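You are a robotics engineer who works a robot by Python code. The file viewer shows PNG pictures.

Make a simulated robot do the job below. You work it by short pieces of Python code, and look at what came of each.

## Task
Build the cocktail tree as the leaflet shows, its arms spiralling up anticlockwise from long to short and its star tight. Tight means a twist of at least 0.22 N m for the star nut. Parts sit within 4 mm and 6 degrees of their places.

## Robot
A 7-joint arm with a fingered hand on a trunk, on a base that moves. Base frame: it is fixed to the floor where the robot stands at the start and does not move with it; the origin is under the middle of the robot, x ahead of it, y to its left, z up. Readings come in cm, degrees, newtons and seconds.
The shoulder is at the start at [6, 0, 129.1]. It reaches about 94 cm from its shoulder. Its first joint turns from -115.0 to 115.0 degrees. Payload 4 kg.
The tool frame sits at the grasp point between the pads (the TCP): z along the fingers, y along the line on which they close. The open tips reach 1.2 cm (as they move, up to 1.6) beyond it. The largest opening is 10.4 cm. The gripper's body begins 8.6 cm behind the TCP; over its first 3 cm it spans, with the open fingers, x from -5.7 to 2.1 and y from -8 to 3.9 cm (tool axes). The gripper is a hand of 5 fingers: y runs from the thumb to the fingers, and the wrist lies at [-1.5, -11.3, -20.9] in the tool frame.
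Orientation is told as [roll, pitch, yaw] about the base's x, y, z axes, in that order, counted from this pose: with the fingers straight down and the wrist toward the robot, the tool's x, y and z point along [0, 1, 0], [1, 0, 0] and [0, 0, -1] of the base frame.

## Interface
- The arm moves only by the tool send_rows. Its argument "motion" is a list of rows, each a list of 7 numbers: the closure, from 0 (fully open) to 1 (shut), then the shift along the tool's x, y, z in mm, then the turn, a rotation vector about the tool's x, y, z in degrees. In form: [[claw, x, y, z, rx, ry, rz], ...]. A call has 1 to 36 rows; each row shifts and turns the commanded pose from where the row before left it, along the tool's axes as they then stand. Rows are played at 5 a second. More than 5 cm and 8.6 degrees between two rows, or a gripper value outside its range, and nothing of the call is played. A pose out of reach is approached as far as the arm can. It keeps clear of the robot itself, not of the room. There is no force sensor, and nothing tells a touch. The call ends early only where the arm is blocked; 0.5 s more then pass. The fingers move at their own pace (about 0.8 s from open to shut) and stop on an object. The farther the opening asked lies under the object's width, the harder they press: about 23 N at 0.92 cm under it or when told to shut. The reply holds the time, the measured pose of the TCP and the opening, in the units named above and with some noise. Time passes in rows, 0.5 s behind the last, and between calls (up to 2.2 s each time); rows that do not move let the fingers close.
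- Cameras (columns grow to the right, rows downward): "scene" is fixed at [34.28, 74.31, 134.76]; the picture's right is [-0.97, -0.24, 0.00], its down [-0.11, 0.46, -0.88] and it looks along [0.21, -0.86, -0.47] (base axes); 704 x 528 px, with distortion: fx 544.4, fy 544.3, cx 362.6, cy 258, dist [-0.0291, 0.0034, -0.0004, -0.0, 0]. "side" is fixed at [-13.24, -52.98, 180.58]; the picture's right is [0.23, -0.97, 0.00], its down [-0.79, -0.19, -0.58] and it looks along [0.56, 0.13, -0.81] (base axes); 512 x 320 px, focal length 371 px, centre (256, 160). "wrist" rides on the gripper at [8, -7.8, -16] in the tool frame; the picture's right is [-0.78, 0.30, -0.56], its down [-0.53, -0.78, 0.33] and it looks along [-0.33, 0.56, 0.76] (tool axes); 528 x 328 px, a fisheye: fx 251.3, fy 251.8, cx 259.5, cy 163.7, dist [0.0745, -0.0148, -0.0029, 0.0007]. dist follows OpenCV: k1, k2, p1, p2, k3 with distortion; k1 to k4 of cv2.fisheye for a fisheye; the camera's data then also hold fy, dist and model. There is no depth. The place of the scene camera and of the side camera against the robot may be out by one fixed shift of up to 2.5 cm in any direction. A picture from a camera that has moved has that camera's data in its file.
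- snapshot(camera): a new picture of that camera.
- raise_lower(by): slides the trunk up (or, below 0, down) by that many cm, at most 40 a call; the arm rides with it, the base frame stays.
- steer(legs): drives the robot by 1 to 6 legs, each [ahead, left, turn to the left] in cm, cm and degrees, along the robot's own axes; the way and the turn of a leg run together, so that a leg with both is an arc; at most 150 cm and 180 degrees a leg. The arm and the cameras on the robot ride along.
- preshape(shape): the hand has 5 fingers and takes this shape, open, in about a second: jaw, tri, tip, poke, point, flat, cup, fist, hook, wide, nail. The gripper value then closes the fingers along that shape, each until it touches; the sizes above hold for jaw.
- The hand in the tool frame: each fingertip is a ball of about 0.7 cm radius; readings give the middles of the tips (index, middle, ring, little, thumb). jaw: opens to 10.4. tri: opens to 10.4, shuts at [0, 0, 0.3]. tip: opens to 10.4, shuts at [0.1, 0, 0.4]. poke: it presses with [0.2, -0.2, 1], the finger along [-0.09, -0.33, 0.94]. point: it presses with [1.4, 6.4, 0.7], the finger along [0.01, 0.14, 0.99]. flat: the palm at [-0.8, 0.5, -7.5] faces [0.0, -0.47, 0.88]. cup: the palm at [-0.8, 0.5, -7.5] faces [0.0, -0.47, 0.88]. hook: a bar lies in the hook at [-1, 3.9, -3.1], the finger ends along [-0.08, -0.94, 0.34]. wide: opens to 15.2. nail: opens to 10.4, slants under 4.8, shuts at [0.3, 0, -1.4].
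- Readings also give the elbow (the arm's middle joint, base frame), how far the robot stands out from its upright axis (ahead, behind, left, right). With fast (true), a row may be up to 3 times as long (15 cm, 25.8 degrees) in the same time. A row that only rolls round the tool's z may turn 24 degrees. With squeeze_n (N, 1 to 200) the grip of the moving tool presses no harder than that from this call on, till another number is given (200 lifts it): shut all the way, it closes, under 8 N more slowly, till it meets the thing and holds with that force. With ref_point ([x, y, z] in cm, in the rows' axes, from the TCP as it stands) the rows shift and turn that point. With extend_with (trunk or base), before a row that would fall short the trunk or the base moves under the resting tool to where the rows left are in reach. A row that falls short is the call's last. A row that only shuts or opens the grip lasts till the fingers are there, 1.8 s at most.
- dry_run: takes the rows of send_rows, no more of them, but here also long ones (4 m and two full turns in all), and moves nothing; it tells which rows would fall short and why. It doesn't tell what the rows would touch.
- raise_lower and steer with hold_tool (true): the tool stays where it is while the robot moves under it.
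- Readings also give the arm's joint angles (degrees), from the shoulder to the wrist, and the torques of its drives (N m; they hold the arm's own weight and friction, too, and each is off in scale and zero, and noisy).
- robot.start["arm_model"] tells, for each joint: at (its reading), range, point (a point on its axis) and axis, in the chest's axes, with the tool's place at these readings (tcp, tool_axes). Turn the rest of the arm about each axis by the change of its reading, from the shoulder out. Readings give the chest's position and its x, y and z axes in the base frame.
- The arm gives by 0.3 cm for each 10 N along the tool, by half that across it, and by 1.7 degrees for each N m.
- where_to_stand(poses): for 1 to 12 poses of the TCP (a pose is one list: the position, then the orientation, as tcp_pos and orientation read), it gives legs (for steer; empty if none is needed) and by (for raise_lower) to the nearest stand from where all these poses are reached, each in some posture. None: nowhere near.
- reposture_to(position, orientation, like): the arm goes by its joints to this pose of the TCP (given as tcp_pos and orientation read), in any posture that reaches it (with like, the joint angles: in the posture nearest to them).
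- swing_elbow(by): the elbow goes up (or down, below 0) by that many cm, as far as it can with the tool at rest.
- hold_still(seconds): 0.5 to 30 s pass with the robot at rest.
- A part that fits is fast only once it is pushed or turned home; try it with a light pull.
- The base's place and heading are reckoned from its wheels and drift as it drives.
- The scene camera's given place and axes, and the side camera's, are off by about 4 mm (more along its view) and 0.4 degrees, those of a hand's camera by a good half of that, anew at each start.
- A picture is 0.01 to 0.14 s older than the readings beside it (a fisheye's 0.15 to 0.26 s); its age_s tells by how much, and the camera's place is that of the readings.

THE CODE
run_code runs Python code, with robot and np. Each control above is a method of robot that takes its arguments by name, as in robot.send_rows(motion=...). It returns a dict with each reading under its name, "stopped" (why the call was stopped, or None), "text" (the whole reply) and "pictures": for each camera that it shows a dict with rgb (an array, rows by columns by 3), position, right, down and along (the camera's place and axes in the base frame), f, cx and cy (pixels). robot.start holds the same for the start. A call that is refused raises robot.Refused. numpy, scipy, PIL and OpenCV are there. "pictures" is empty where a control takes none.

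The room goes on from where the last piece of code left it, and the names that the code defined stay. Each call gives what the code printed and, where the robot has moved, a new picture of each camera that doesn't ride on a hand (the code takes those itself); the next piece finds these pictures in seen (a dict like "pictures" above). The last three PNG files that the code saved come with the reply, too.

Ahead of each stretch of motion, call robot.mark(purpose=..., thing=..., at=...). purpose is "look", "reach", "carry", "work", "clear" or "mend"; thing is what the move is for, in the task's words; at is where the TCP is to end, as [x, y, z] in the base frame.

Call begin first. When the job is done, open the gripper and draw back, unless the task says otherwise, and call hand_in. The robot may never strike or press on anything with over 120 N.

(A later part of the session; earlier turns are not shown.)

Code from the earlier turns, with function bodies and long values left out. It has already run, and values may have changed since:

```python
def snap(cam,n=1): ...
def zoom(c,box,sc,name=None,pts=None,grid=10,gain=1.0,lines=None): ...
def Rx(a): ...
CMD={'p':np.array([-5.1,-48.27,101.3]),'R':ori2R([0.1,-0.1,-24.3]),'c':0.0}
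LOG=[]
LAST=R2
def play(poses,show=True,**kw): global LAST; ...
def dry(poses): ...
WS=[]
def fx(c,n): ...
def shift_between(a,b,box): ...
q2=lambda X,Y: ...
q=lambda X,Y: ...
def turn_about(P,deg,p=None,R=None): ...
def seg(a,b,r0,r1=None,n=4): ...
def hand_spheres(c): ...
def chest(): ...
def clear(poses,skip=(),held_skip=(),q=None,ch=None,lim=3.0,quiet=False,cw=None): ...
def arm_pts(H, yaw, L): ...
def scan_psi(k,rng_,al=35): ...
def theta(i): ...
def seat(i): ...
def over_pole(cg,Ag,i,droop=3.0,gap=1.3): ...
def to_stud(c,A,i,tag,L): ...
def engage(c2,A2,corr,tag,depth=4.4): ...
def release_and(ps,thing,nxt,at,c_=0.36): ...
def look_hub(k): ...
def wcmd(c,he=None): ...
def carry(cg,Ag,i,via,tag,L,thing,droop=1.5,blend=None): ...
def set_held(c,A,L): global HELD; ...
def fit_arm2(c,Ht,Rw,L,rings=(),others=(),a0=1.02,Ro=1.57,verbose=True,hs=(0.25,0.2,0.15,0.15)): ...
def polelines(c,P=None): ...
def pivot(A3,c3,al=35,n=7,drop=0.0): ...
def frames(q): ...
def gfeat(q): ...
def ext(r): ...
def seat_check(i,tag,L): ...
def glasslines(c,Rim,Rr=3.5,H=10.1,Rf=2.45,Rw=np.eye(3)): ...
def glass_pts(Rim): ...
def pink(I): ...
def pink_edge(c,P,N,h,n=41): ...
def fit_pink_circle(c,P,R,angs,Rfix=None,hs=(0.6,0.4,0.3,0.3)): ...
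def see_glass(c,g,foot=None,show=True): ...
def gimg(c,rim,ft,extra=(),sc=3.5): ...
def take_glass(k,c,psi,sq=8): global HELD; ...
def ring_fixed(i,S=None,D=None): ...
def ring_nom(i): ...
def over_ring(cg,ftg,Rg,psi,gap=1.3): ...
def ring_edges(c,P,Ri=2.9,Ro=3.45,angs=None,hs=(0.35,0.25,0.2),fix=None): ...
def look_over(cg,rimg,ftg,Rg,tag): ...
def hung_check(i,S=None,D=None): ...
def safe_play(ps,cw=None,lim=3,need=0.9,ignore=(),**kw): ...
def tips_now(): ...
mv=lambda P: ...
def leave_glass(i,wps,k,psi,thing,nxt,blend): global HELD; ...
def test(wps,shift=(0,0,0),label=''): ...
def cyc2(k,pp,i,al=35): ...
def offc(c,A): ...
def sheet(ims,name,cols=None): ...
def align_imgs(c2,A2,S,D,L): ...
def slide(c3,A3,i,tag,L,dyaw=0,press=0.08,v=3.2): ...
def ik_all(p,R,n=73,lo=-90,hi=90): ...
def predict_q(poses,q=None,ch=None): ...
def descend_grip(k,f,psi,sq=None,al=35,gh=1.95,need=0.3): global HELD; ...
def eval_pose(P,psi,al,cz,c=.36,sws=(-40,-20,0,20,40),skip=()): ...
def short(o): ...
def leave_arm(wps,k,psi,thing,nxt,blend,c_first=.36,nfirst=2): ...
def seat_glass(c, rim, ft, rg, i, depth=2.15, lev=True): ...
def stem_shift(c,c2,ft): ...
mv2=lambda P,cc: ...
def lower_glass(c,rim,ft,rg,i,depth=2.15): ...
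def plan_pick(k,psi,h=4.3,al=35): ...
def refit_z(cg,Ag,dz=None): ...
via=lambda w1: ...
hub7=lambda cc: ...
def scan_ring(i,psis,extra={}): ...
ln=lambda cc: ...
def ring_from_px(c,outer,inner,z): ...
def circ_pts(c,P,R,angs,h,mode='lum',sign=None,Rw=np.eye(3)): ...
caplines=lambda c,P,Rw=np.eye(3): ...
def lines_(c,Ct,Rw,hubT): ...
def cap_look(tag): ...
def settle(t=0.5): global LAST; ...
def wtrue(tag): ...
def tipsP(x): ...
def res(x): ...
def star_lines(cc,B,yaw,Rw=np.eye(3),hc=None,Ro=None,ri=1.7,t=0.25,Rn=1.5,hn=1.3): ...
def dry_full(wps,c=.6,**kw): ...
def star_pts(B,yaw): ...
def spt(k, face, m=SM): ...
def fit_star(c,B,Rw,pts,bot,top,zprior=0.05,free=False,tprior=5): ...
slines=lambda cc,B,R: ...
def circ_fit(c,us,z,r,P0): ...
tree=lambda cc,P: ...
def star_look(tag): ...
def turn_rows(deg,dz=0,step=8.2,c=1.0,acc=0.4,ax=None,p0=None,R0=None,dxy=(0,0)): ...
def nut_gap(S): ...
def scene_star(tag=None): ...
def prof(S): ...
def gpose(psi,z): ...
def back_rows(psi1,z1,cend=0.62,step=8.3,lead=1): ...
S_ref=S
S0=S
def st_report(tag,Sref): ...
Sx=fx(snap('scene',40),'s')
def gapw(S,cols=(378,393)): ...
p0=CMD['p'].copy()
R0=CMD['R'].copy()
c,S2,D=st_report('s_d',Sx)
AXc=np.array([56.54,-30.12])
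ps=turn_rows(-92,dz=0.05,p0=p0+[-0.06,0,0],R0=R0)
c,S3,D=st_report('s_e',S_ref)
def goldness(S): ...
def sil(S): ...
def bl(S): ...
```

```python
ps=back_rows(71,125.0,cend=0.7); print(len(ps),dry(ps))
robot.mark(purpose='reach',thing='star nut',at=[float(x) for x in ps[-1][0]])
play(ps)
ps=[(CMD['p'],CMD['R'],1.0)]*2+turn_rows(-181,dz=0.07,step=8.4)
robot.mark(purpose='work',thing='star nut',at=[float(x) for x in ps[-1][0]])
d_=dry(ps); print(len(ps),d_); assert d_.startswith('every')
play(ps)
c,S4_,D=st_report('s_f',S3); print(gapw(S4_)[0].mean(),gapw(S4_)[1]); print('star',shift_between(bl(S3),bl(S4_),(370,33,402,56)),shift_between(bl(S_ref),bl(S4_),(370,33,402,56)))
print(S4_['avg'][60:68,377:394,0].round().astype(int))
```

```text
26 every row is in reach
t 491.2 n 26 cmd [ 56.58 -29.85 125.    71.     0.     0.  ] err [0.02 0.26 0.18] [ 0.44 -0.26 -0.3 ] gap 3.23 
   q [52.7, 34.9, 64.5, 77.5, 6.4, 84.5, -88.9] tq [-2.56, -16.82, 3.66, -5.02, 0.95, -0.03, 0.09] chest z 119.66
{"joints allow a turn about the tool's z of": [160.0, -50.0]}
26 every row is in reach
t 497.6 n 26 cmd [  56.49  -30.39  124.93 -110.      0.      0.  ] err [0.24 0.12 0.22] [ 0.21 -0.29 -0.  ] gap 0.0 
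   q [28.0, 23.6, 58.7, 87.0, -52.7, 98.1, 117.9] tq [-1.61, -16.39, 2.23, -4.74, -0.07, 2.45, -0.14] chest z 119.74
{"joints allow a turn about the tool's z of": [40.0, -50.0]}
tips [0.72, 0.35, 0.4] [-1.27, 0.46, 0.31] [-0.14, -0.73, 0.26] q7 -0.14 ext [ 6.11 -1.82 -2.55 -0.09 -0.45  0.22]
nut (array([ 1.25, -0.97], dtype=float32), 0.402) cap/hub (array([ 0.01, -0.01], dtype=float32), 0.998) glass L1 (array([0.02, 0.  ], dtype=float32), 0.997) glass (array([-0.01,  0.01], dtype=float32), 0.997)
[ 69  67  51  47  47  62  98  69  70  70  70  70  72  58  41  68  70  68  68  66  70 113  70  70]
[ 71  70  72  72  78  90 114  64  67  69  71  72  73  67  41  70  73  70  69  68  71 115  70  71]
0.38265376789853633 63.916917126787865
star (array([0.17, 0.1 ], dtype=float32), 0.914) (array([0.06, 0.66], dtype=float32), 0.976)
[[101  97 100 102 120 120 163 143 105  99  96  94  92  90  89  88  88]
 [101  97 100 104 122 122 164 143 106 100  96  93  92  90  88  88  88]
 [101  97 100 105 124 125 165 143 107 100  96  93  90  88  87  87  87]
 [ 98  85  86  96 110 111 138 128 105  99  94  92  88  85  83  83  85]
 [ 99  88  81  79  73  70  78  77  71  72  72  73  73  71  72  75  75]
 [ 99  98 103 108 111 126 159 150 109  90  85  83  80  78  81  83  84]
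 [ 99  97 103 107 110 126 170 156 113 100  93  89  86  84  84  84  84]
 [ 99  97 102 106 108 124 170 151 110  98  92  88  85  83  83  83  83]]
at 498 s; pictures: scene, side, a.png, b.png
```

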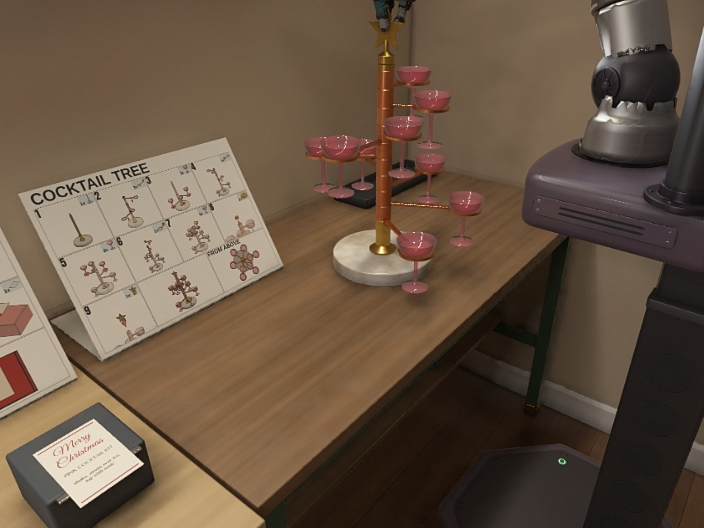

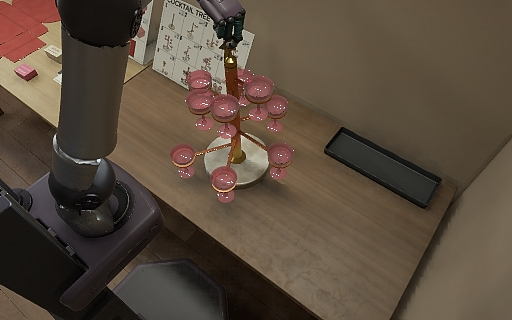

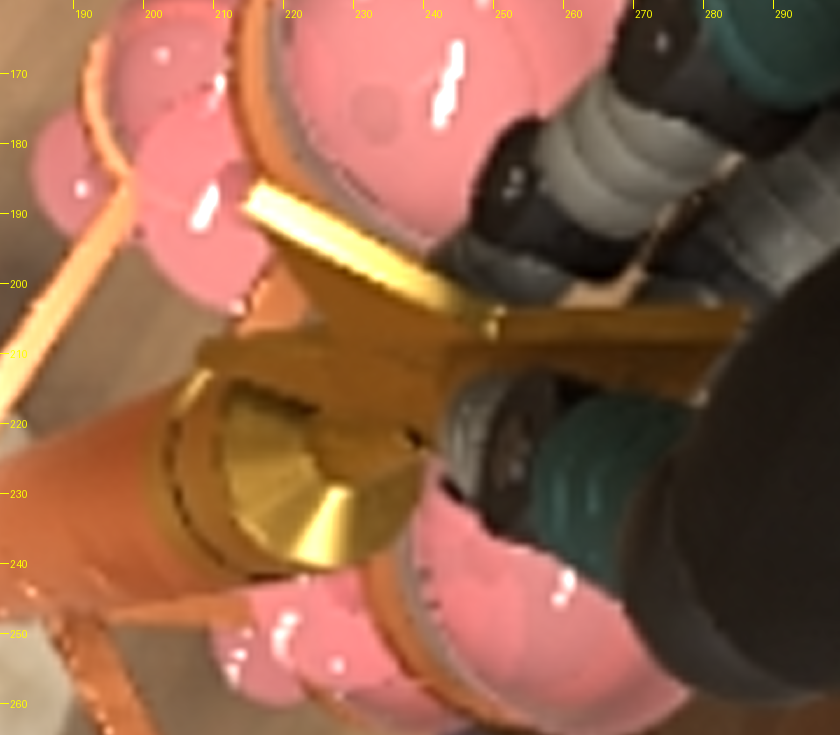

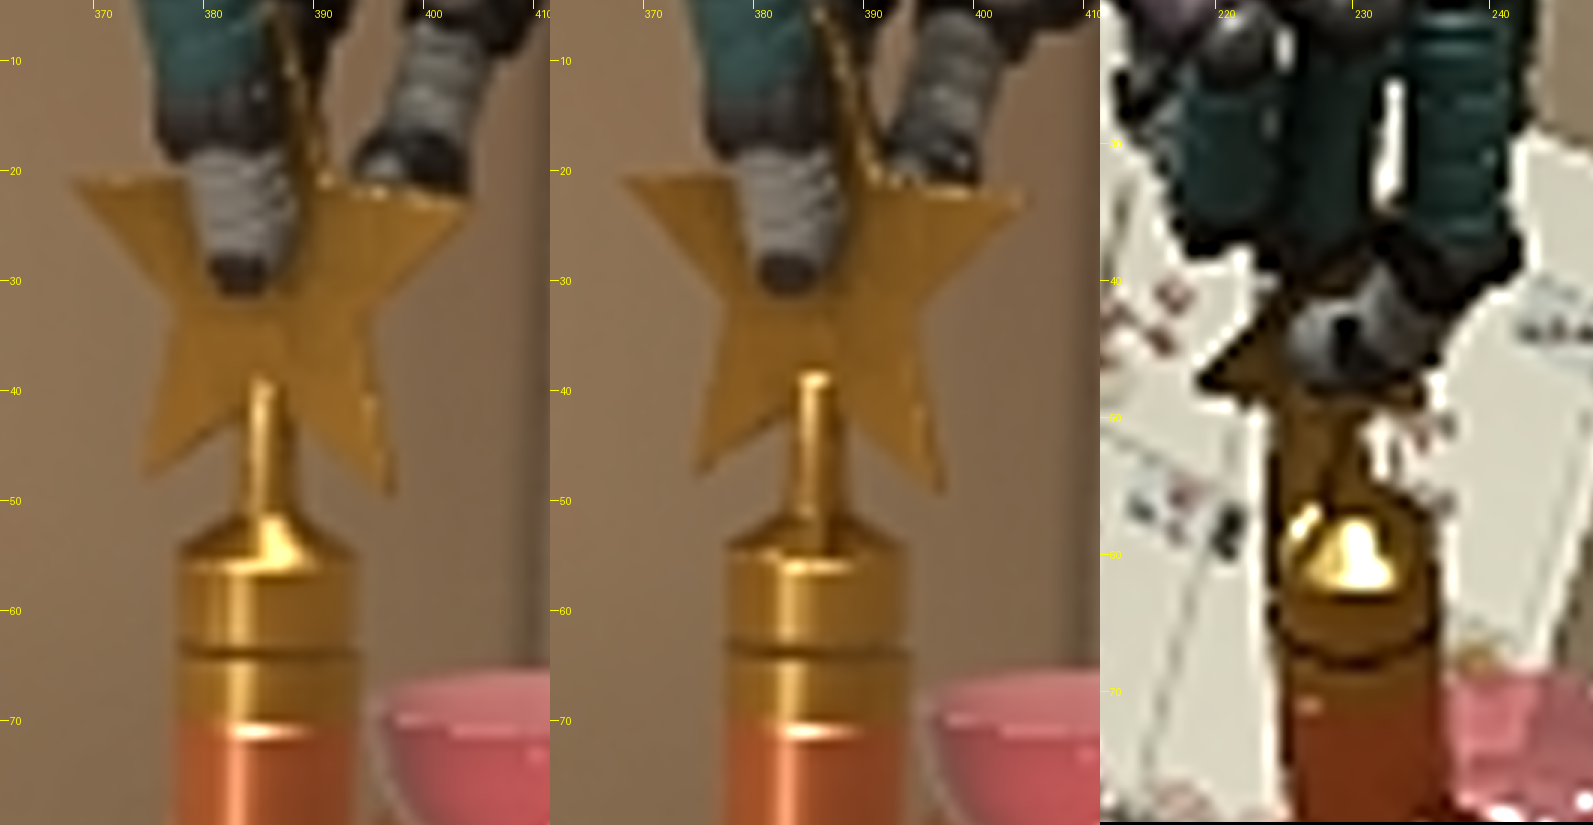

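```python
Sx=fx(snap('scene',30),'s')
print(Sx['avg'][60:112,380:391,0].mean(1).round().astype(int))
sheet([zoom(Sx,(370,48,400,112),14,gain=1.6)],'a.png')
print([(i,w['tag']) for i,w in enumerate(WS)][-28:])
```

```text
[111 112 112 104  73 107 112 110 109 109 114 169 118 119 121 121 121 120 120 120 120 121 121 120 120 119 119 119 117 141 169 120 120 121 121 122 122 121 120
 120 120 121 121 121 121 119 118 126 148 128 119 120]
[(131, 'overg9'), (132, 'thru8'), (133, 'seat_g8'), (134, 'precap'), (135, 'atcap'), (136, 'gripcap'), (137, 'liftcap'), (138, 'topcap'), (139, 'nearcap'), (140, 'nearcap2'), (141, 'nearcap3'), (142, 'nearcap4'), (143, 'oncap'), (144, 'seatcap'), (145, 'prestar'), (146, 'atstar'), (147, 'gripstar'), (148, 'topstar'), (149, 'nearstar'), (150, 'touchstar'), (151, 'turn1'), (152, 'turn2'), (153, 's_a'), (154, 's_b'), (155, 's_c'), (156, 's_d'), (157, 's_e'), (158, 's_f')]
at 498 s; pictures: a.png
```

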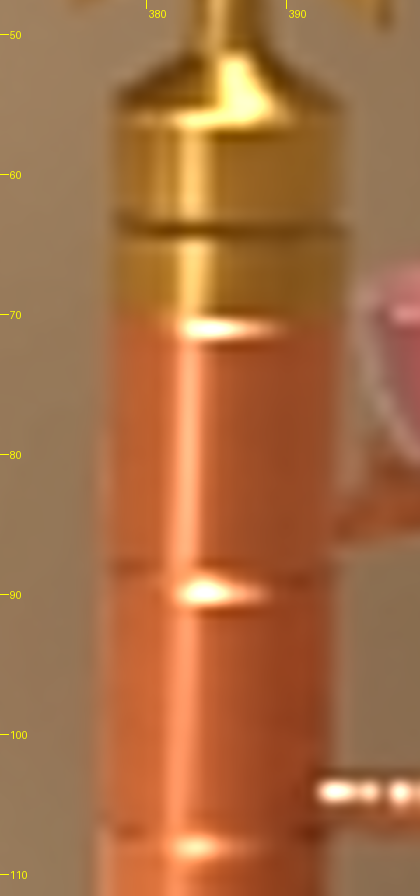

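```python
AXc=np.array([56.60,-30.12]); AX=np.r_[AXc,118.4]
def half_turn(psi1,z,deg=-181,dz=0.06):
    ps=back_rows(psi1,z,cend=0.7); d_=dry(ps); assert d_.startswith('every'),d_
    robot.mark(purpose='reach',thing='star nut',at=[float(x) for x in ps[-1][0]])
    play(ps)
    ps=[(CMD['p'],CMD['R'],1.0)]*2+turn_rows(deg,dz=dz,step=8.4)
    robot.mark(purpose='work',thing='star nut',at=[float(x) for x in ps[-1][0]])
    d_=dry(ps); assert d_.startswith('every'),d_
    play(ps)
half_turn(71,124.98)
c,S5_,D=st_report('s_g',S4_); print(gapw(S5_)[0].mean(),gapw(S5_)[1]); print('star',shift_between(bl(S3),bl(S5_),(370,33,402,56)),shift_between(bl(S_ref),bl(S5_),(370,33,402,56)))
print(S5_['avg'][60:68,377:394,0].round().astype(int))
```

```text
t 504.9 n 26 cmd [ 56.64 -29.85 124.98  71.     0.     0.  ] err [-0.02  0.2   0.28] [ 0.13  0.06 -0.3 ] gap 3.29 
   q [52.2, 34.3, 63.4, 77.6, 7.0, 84.5, -89.2] tq [-2.63, -17.05, 3.95, -5.31, 1.04, 0.01, 0.18] chest z 119.77
{"joints allow a turn about the tool's z of": [160.0, -50.0]}
t 511.4 n 26 cmd [  56.55  -30.39  124.92 -110.      0.      0.  ] err [0.13 0.27 0.39] [ 0.38  0.18 -0.1 ] gap 0.0 
   q [27.4, 23.6, 58.0, 86.5, -52.5, 98.6, 117.6] tq [-1.23, -16.73, 2.13, -6.58, -1.65, 1.21, 0.18] chest z 119.61
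{"joints allow a turn about the tool's z of": [40.0, -50.0]}
tips [0.81, 0.43, 0.44] [-0.58, 0.51, 0.35] [0.05, -0.79, 0.31] q7 0.18 ext [ 0.09  1.6  -3.56  0.32 -0.4   0.15]
nut (array([-0.75,  0.9 ], dtype=float32), 0.436) cap/hub (array([-0.02,  0.01], dtype=float32), 0.998) glass L1 (array([ 0.03, -0.  ], dtype=float32), 0.999) glass (array([-0.03, -0.01], dtype=float32), 0.998)
[ 71  70  72  72  78  90 114  64  67  69  71  72  73  67  41  70  73  70  69  68  71 115  70  71]
[ 71  70  63  49  47  52 100  70  65  66  66  66  67  67  45  66  70  69  68  67  70 116  70  70]
0.304808521437585 64.03977169742724
star (array([0. , 0.5], dtype=float32), 0.949) (array([-0.03,  1.03], dtype=float32), 0.938)
[[100  92  95  98 100 108 162 138 101  98  89  87  85  84  84  84  84]
 [100  93  95  98 101 109 162 137 102  97  87  87  85  84  83  83  84]
 [ 99  94  97  99 102 110 163 136 102  96  88  86  84  84  82  82  83]
 [ 94  86  93  98 105 117 160 132 102  95  87  84  83  82  82  83  83]
 [ 97  87  83  80  79  78  91  84  76  79  77  73  74  73  71  74  75]
 [ 99  95 100 102 105 113 154 145  99  85  80  79  78  76  79  80  82]
 [ 99  96 100 102 104 121 168 152 108  95  89  86  85  82  83  84  84]
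 [ 99  96 100 102 105 122 168 149 107  95  90  87  84  82  82  84  83]]
at 511 s; pictures: scene, side, a.png, b.png
```

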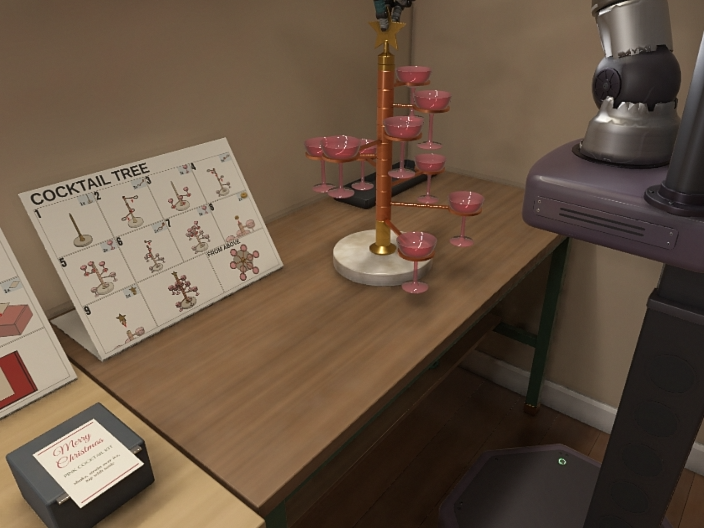

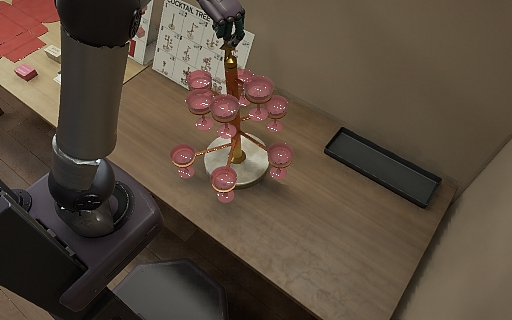

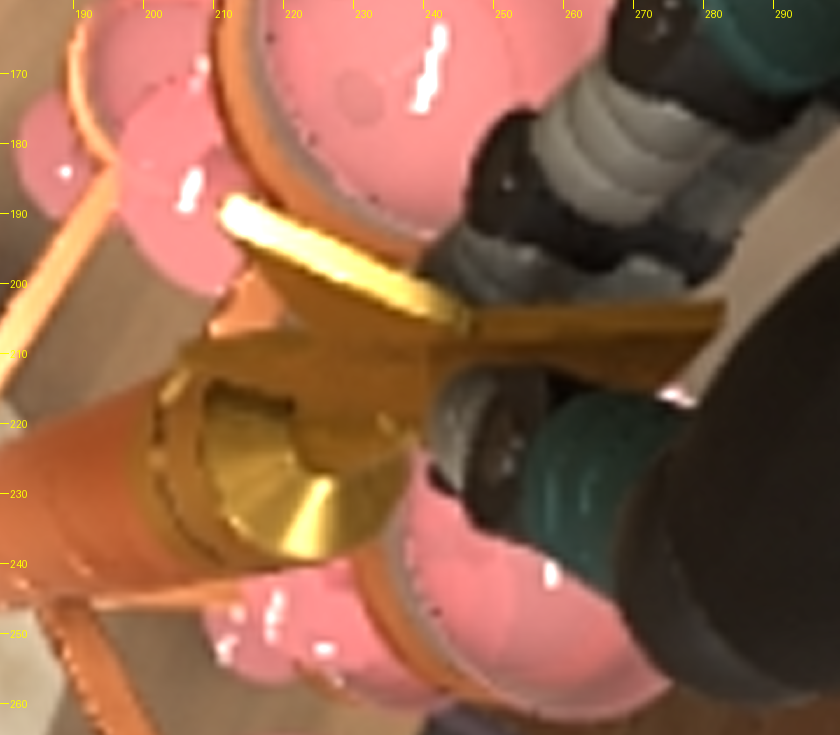

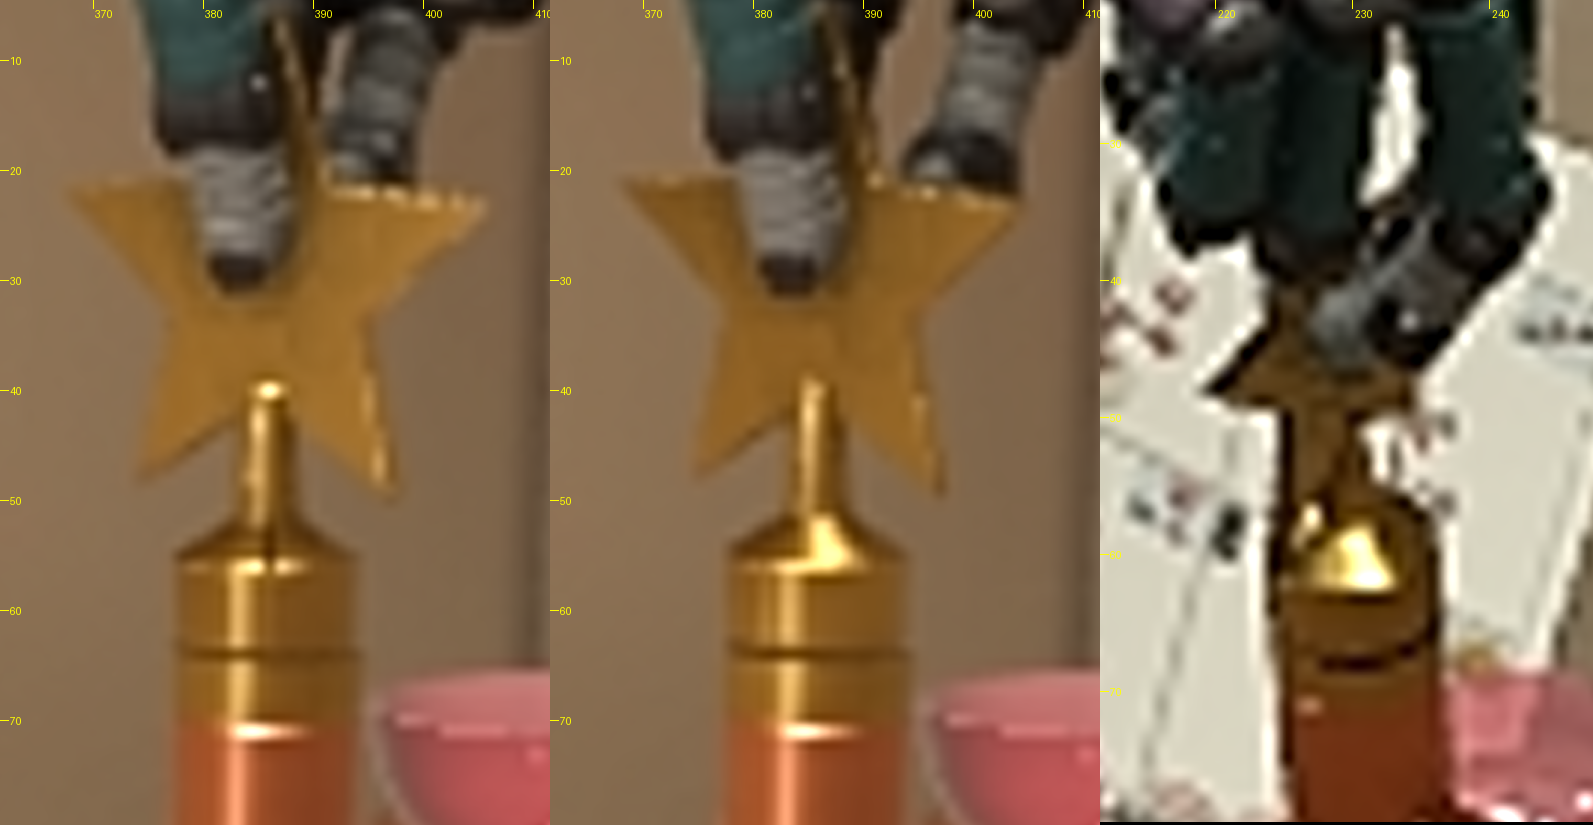

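```python
def tips():
    f=np.array(LAST['fingertips']); return f[0],f[1],f[4]
def resist():
    i_,m_,t_=tips(); r=LOG[-1]['r']; s=m_[1]-t_[1]; d=m_[1]-i_[1]
    print('   spread %.2f mid-idx %.2f'%(s,d),i_,m_,t_,'q7',r['joint torques'][-1],'ext',ext(r)[0].round(2)); return s>1.55 or d>0.42 or r['finger_gap']>0.2
ps=back_rows(72,124.8,cend=0.7); d_=dry(ps); assert d_.startswith('every'),d_
robot.mark(purpose='reach',thing='star nut',at=[float(x) for x in ps[-1][0]])
play(ps)
robot.mark(purpose='work',thing='star nut',at=[float(x) for x in turn_about(AX,-182)[0]])
play([(CMD['p'],CMD['R'],1.0)]*2+turn_rows(-62,dz=0.02,step=8.4,acc=0.5)); resist()
c,S6_,D=st_report('s_h',S5_); print(gapw(S6_)[0].mean(),gapw(S6_)[1])
```

```text
t 522.1 n 26 cmd [ 56.64 -29.85 124.8   72.     0.     0.  ] err [0.05 0.25 0.29] [ 0.35 -0.22  0.1 ] gap 3.23 
   q [52.3, 35.0, 64.0, 77.5, 6.5, 85.0, -90.1] tq [-2.34, -16.87, 4.35, -5.62, 0.9, -0.05, 0.14] chest z 119.82
{"joints allow a turn about the tool's z of": [160.0, -50.0]}
t 525.5 n 11 cmd [ 56.86 -30.02 124.78  10.     0.     0.  ] err [0.03 0.33 0.3 ] [ 0.64 -0.19  0.  ] gap 0.0 
   q [64.3, 7.4, 58.1, 100.2, 24.2, 50.0, -53.5] tq [-1.63, -8.72, 0.2, -7.96, 0.89, -1.67, 0.15] chest z 119.67
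{"joints allow a turn about the tool's z of": [60.0, -110.0]}
   spread 1.52 mid-idx 0.32 [0.93 0.29 0.42] [-0.89  0.61  0.45] [-0.09 -0.91  0.23] q7 0.15 ext [-4.51  3.62  1.5  -0.26  0.06 -0.02]
tips [0.93, 0.29, 0.42] [-0.89, 0.61, 0.45] [-0.09, -0.91, 0.23] q7 0.15 ext [-4.51  3.62  1.5  -0.26  0.06 -0.02]
nut None cap/hub (array([-0.01, -0.  ], dtype=float32), 0.999) glass L1 (array([-0.02,  0.01], dtype=float32), 0.986) glass (array([-0.03, -0.  ], dtype=float32), 0.995)
[ 71  70  63  49  47  52 100  70  65  66  66  66  67  67  45  66  70  69  68  67  70 116  70  70]
[ 83  78  74  81  82  91 106  81  63  66  67  68  69  70  46  66  70  69  68  67  70 116  70  70]
0.275045406438825 64.08725265901604
at 526 s; pictures: scene, side, a.png, b.png
```

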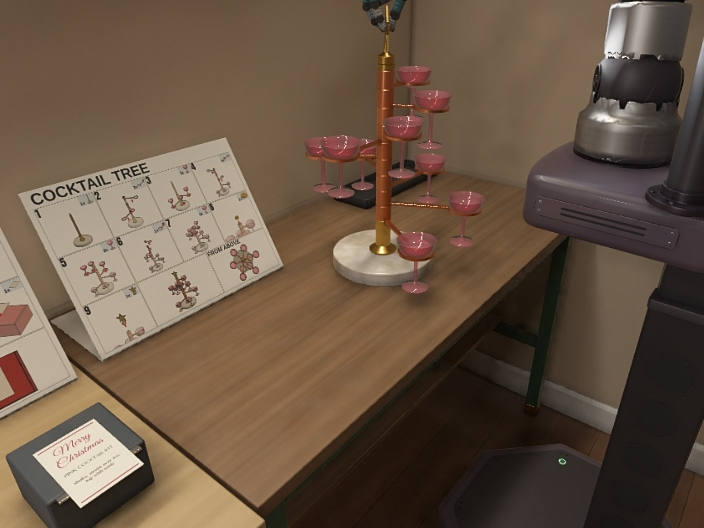

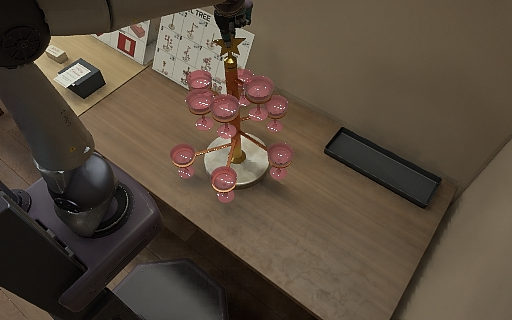

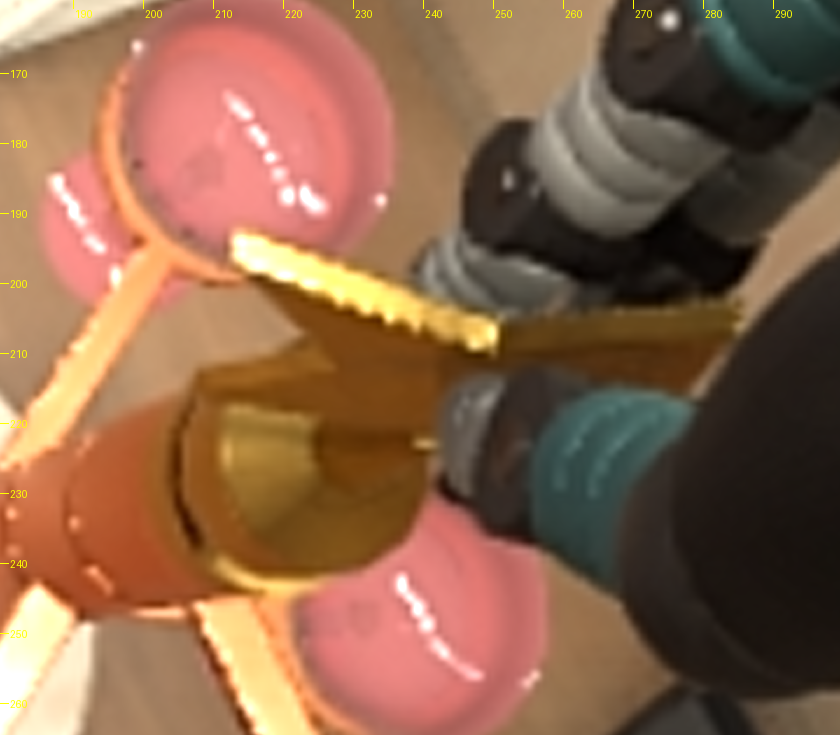

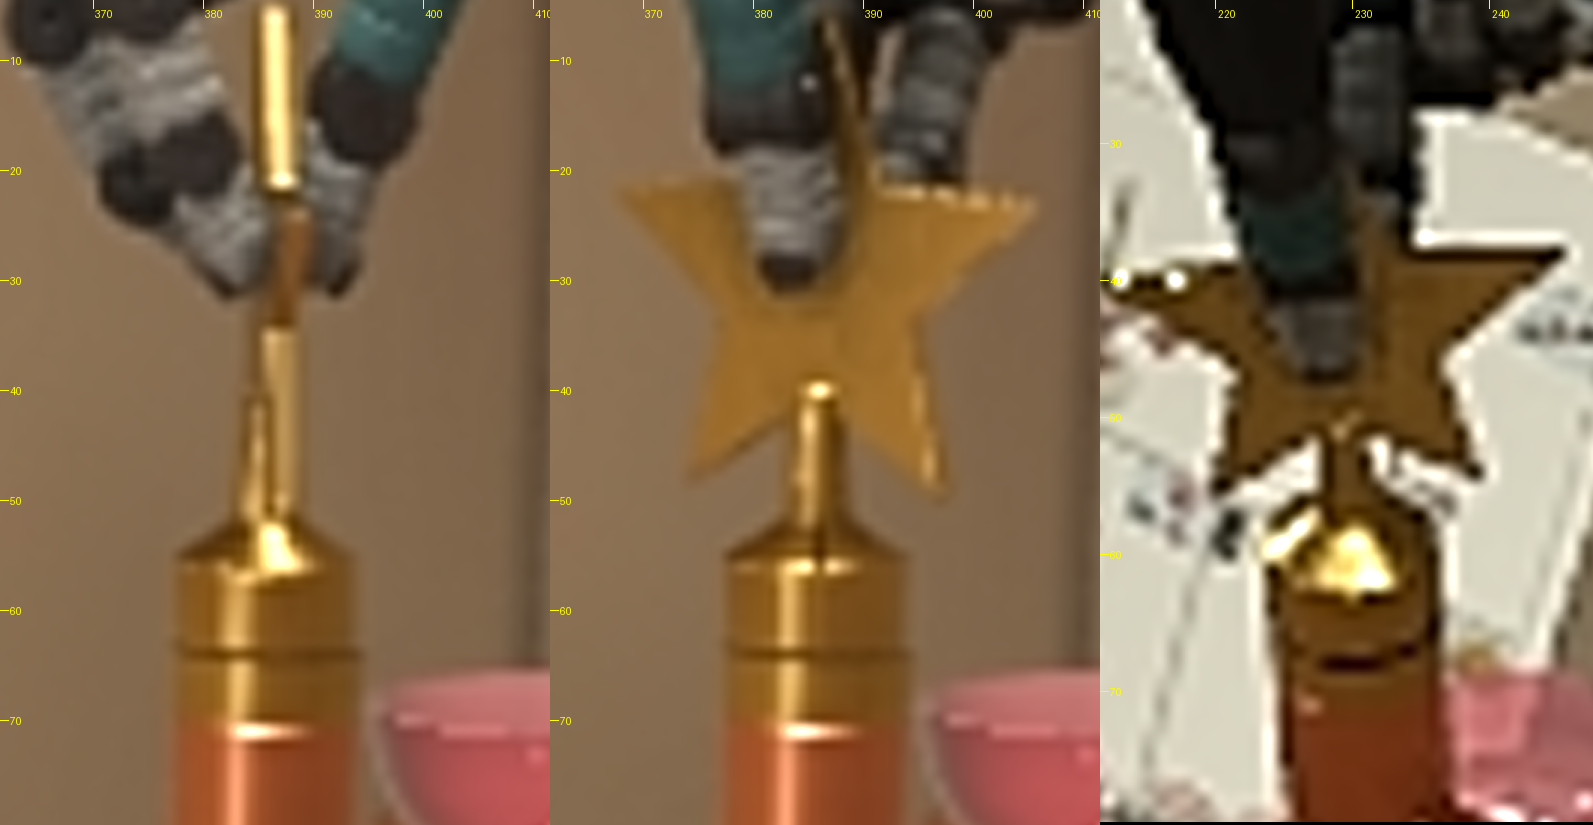

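```python
play(turn_rows(-50,dz=0.02,step=8.4,acc=0.5)); resist()
c,S7_,D=st_report('s_i',S6_); print(gapw(S7_)[0].mean(),gapw(S7_)[1])
```

```text
t 527.6 n 8 cmd [ 56.84 -30.26 124.76 -40.     0.     0.  ] err [0.05 0.38 0.26] [ 0.39 -0.46 -0.3 ] gap 0.0 
   q [66.8, -4.4, 67.5, 105.9, -9.7, 40.4, 23.7] tq [-1.5, -3.84, -1.32, -7.44, -0.83, -0.31, 0.11] chest z 119.59
{"joints allow a turn about the tool's z of": [10.0, -160.0]}
   spread 1.37 mid-idx 0.23 [0.9  0.38 0.39] [-0.85  0.61  0.34] [ 0.01 -0.76  0.29] q7 0.11 ext [ 2.21  1.18 -2.22  0.12 -0.36  0.27]
tips [0.9, 0.38, 0.39] [-0.85, 0.61, 0.34] [0.01, -0.76, 0.29] q7 0.11 ext [ 2.21  1.18 -2.22  0.12 -0.36  0.27]
nut (array([0.14, 0.76], dtype=float32), 0.446) cap/hub (array([0.02, 0.  ], dtype=float32), 0.999) glass L1 (array([ 0.  , -0.02], dtype=float32), 0.991) glass (array([-0.01,  0.01], dtype=float32), 0.995)
[ 83  78  74  81  82  91 106  81  63  66  67  68  69  70  46  66  70  69  68  67  70 116  70  70]
[ 70  70  64  52  47  48  72  95  65  67  68  68  69  70  52  69  70  69  68  67  70 116  70  71]
0.20648780398929562 64.05104747264548
at 528 s; pictures: scene, side, a.png, b.png
```

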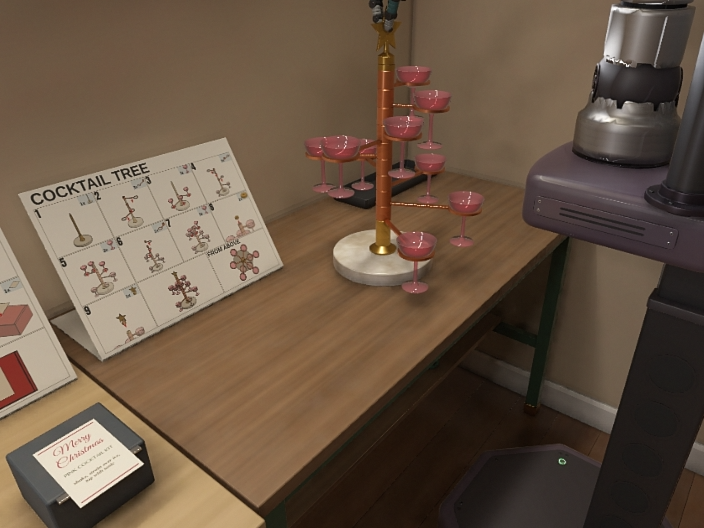

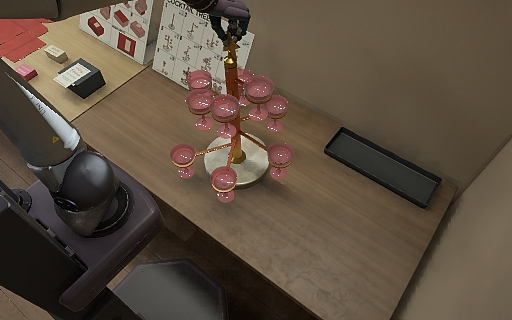

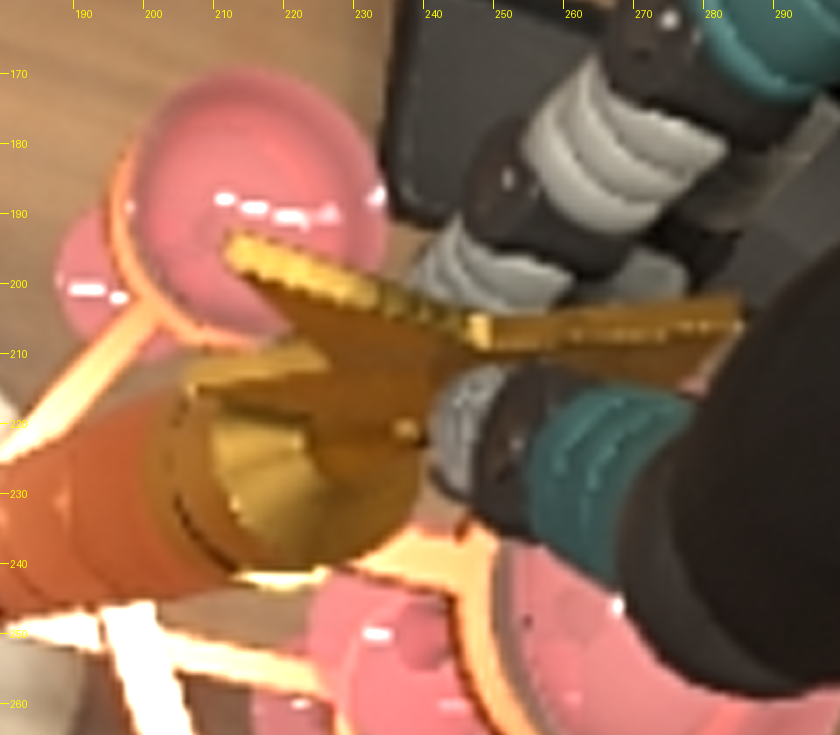

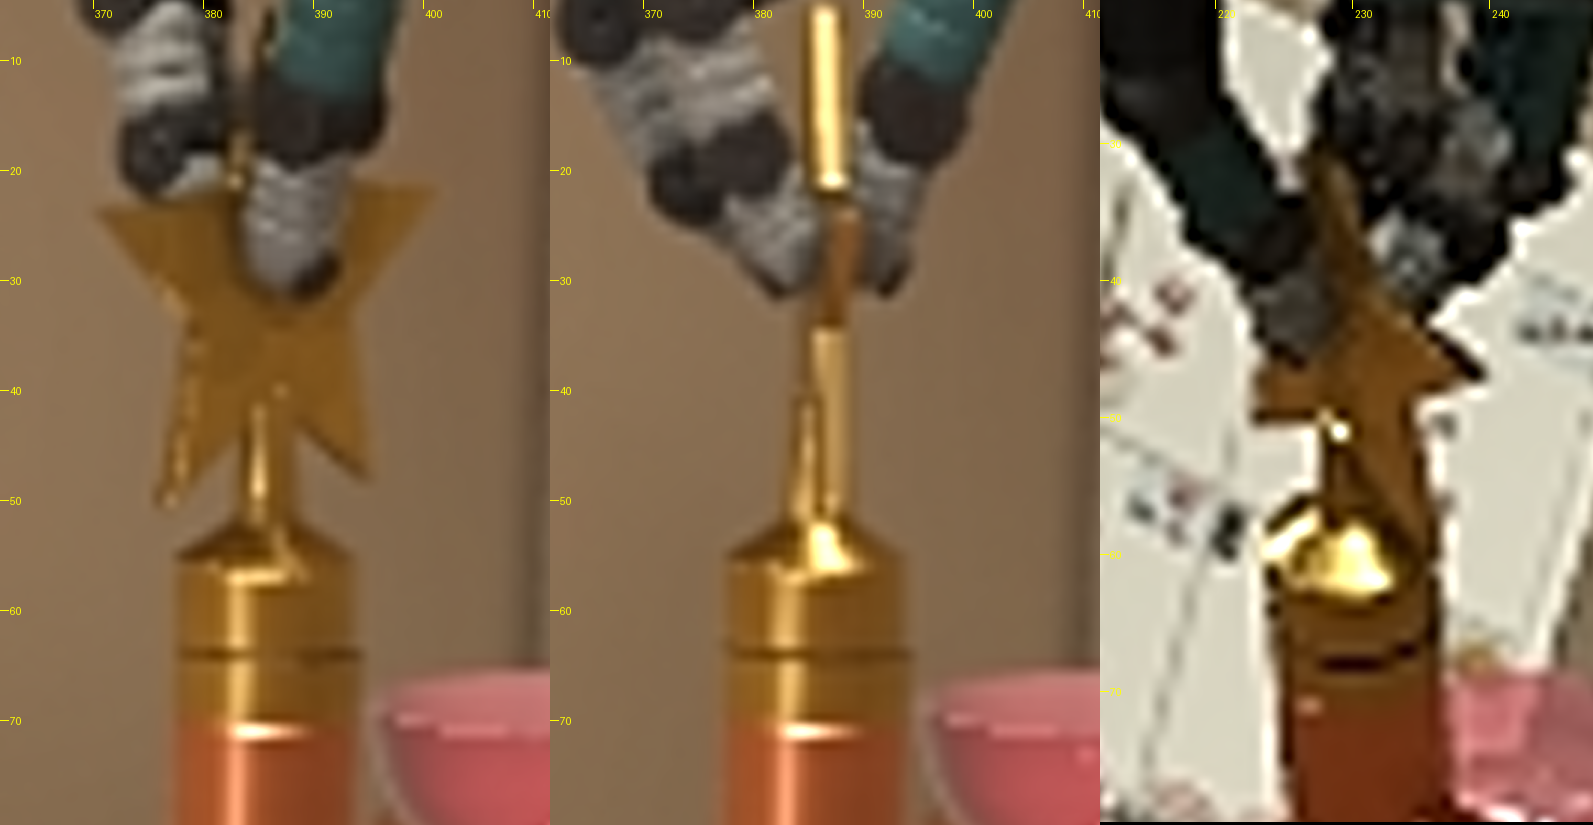

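```python
ps=turn_rows(-64,dz=0.02,step=8.4,acc=0.5); d_=dry(ps); print(d_); assert d_.startswith('every')
play(ps); resist()
c,S8_,D=st_report('s_j',S5_); print(gapw(S8_)[0].mean(),gapw(S8_)[1]); print('star',shift_between(bl(S4_),bl(S8_),(370,33,402,56)),shift_between(bl(S_ref),bl(S8_),(370,33,402,56)))
print(S8_['avg'][60:68,377:394,0].round().astype(int))
```

```text
every row is in reach
t 530.2 n 10 cmd [  56.58  -30.39  124.74 -104.      0.      0.  ] err [0.2  0.38 0.45] [-0.07 -0.29 -0.1 ] gap 0.0 
   q [30.6, 21.8, 60.6, 89.5, -53.6, 94.2, 113.5] tq [-1.33, -15.34, 2.1, -5.58, -0.72, 1.8, 0.06] chest z 119.66
{"joints allow a turn about the tool's z of": [50.0, -50.0]}
   spread 1.37 mid-idx 0.24 [0.9  0.38 0.39] [-0.77  0.62  0.29] [ 0.11 -0.75  0.29] q7 0.06 ext [ 3.49 -0.39 -2.47  0.07 -0.38  0.27]
tips [0.9, 0.38, 0.39] [-0.77, 0.62, 0.29] [0.11, -0.75, 0.29] q7 0.06 ext [ 3.49 -0.39 -2.47  0.07 -0.38  0.27]
nut (array([-0.11,  0.67], dtype=float32), 0.86) cap/hub (array([0., 0.], dtype=float32), 0.999) glass L1 (array([-0.01, -0.01], dtype=float32), 0.99) glass (array([-0.01, -0.01], dtype=float32), 0.999)
[ 71  70  63  49  47  52 100  70  65  66  66  66  67  67  45  66  70  69  68  67  70 116  70  70]
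[ 75  76  68  51  47  47  65  94  66  68  68  69  68  69  59  70  70  69  68  67  70 115  70  71]
0.12990535789214375 63.855418817422546
star (array([-0.11,  0.46], dtype=float32), 0.825) (array([-0.05,  1.15], dtype=float32), 0.882)
[[101  94  98 100 104 117 142 143 108  99  97  93  90  87  86  85  85]
 [100  94  98 101 104 119 144 142 108 100  97  92  90  86  86  85  84]
 [100  94  98 101 104 122 146 140 107  98  96  91  88  85  84  84  83]
 [100  93  98 101 104 126 148 137 107  97  94  90  87  84  84  84  84]
 [ 99  86  85  83  89 113 127 114  99  95  94  90  87  79  72  67  62]
 [100  94  99 101 104 120 159 149 110  98  94  88  87  84  79  80  83]
 [100  95 100 102 104 120 168 153 108  96  90  86  85  84  84  85  84]
 [ 99  96  99 102 105 122 168 149 107  95  90  87  85  83  83  84  84]]
at 530 s; pictures: scene, side, a.png, b.png
```

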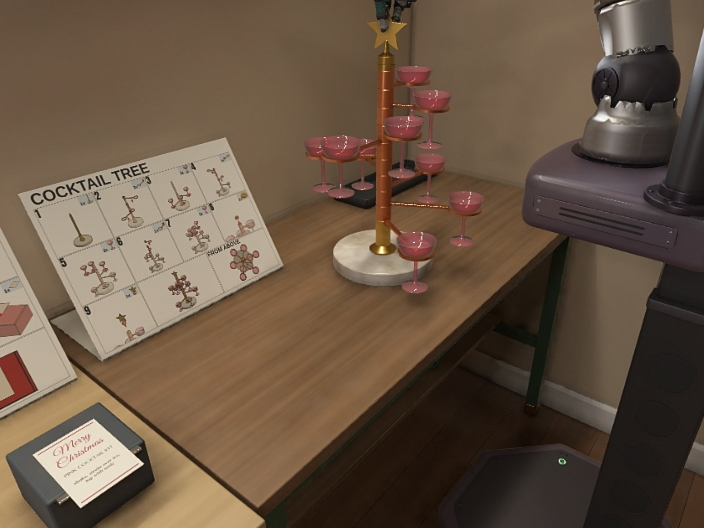

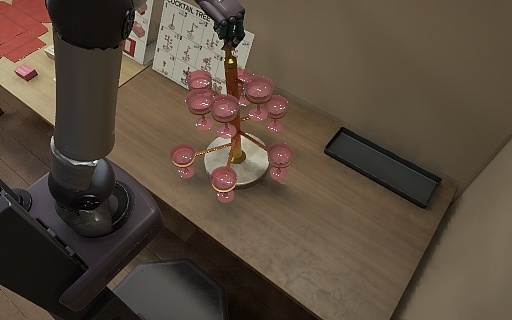

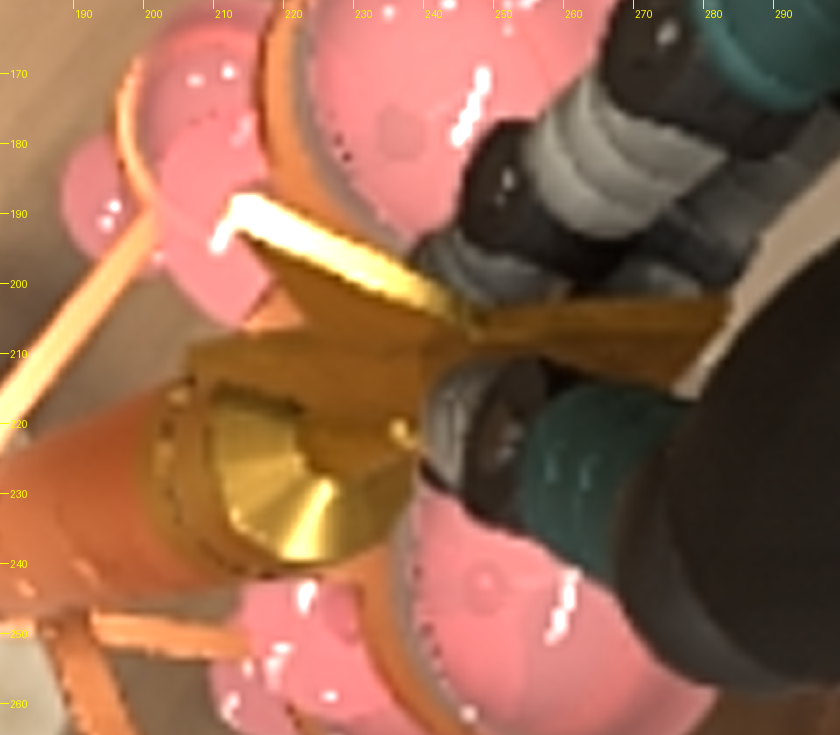

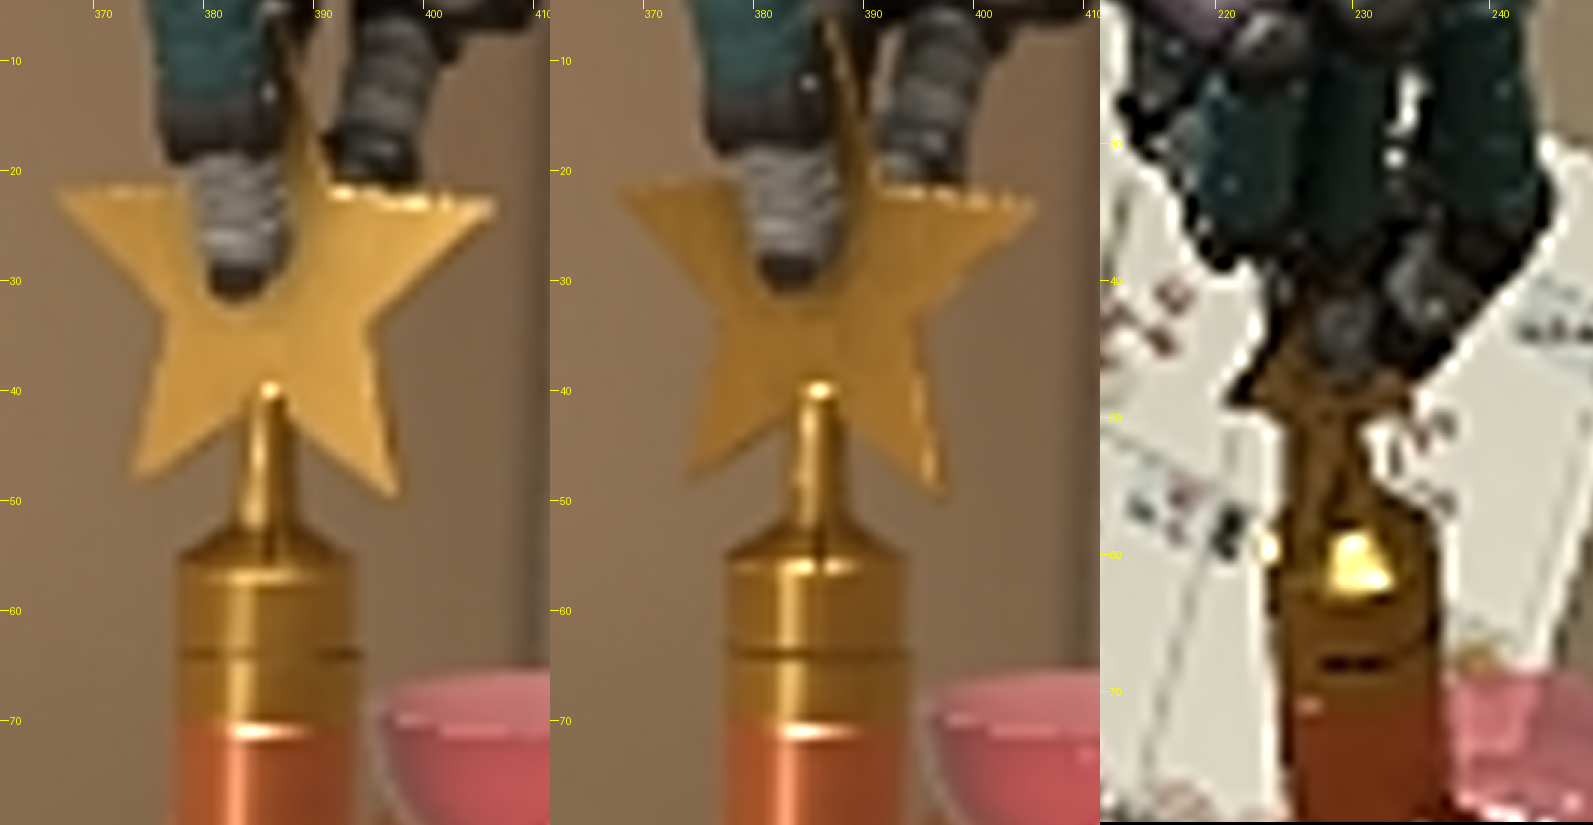

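```python
ps=back_rows(79,124.7,cend=0.7); d_=dry(ps); assert d_.startswith('every'),d_
robot.mark(purpose='reach',thing='star nut',at=[float(x) for x in ps[-1][0]])
play(ps)
robot.mark(purpose='work',thing='star nut',at=[float(x) for x in turn_about(AX,-182)[0]])
play([(CMD['p'],CMD['R'],1.0)]*2+turn_rows(-48,dz=0.02,step=8.4,acc=0.5)); resist()
c,S9_,D=st_report('s_k',S8_); print(gapw(S9_)[0].mean(),gapw(S9_)[1])
```

```text
t 537.2 n 26 cmd [ 56.6  -29.85 124.7   79.     0.     0.  ] err [-0.08  0.19  0.36] [ 0.31  0.04 -0.3 ] gap 3.06 
   q [49.2, 36.3, 62.4, 74.8, 5.5, 89.6, -94.4] tq [-2.72, -17.85, 4.08, -5.2, 1.07, 0.12, 0.21] chest z 119.79
{"joints allow a turn about the tool's z of": [170.0, -40.0]}
t 541.3 n 10 cmd [ 56.81 -29.94 124.68  31.     0.     0.  ] err [-0.14  0.3   0.28] [ 0.62  0.14 -0.4 ] gap 0.0 
   q [61.5, 16.4, 58.6, 93.6, 21.2, 60.6, -68.7] tq [-2.46, -11.31, 1.88, -6.86, 0.83, -0.28, 0.18] chest z 119.79
{"joints allow a turn about the tool's z of": [80.0, -90.0]}
   spread 1.44 mid-idx 0.13 [1.01 0.37 0.43] [-0.57  0.5   0.31] [-0.11 -0.94  0.13] q7 0.18 ext [-1.79  1.49  0.46 -0.28 -0.38 -0.21]
tips [1.01, 0.37, 0.43] [-0.57, 0.5, 0.31] [-0.11, -0.94, 0.13] q7 0.18 ext [-1.79  1.49  0.46 -0.28 -0.38 -0.21]
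nut None cap/hub (array([ 0., -0.], dtype=float32), 0.999) glass L1 (array([-0.03, -0.  ], dtype=float32), 0.98) glass (array([-0.01, -0.03], dtype=float32), 0.991)
[ 75  76  68  51  47  47  65  94  66  68  68  69  68  69  59  70  70  69  68  67  70 115  70  71]
[ 69  71  71  74  77  84 102 100  66  67  67  68  68  69  60  70  70  69  68  66  70 116  70  70]
0.07174674506853318 63.93142119916156
at 541 s; pictures: scene, side, a.png, b.png
```

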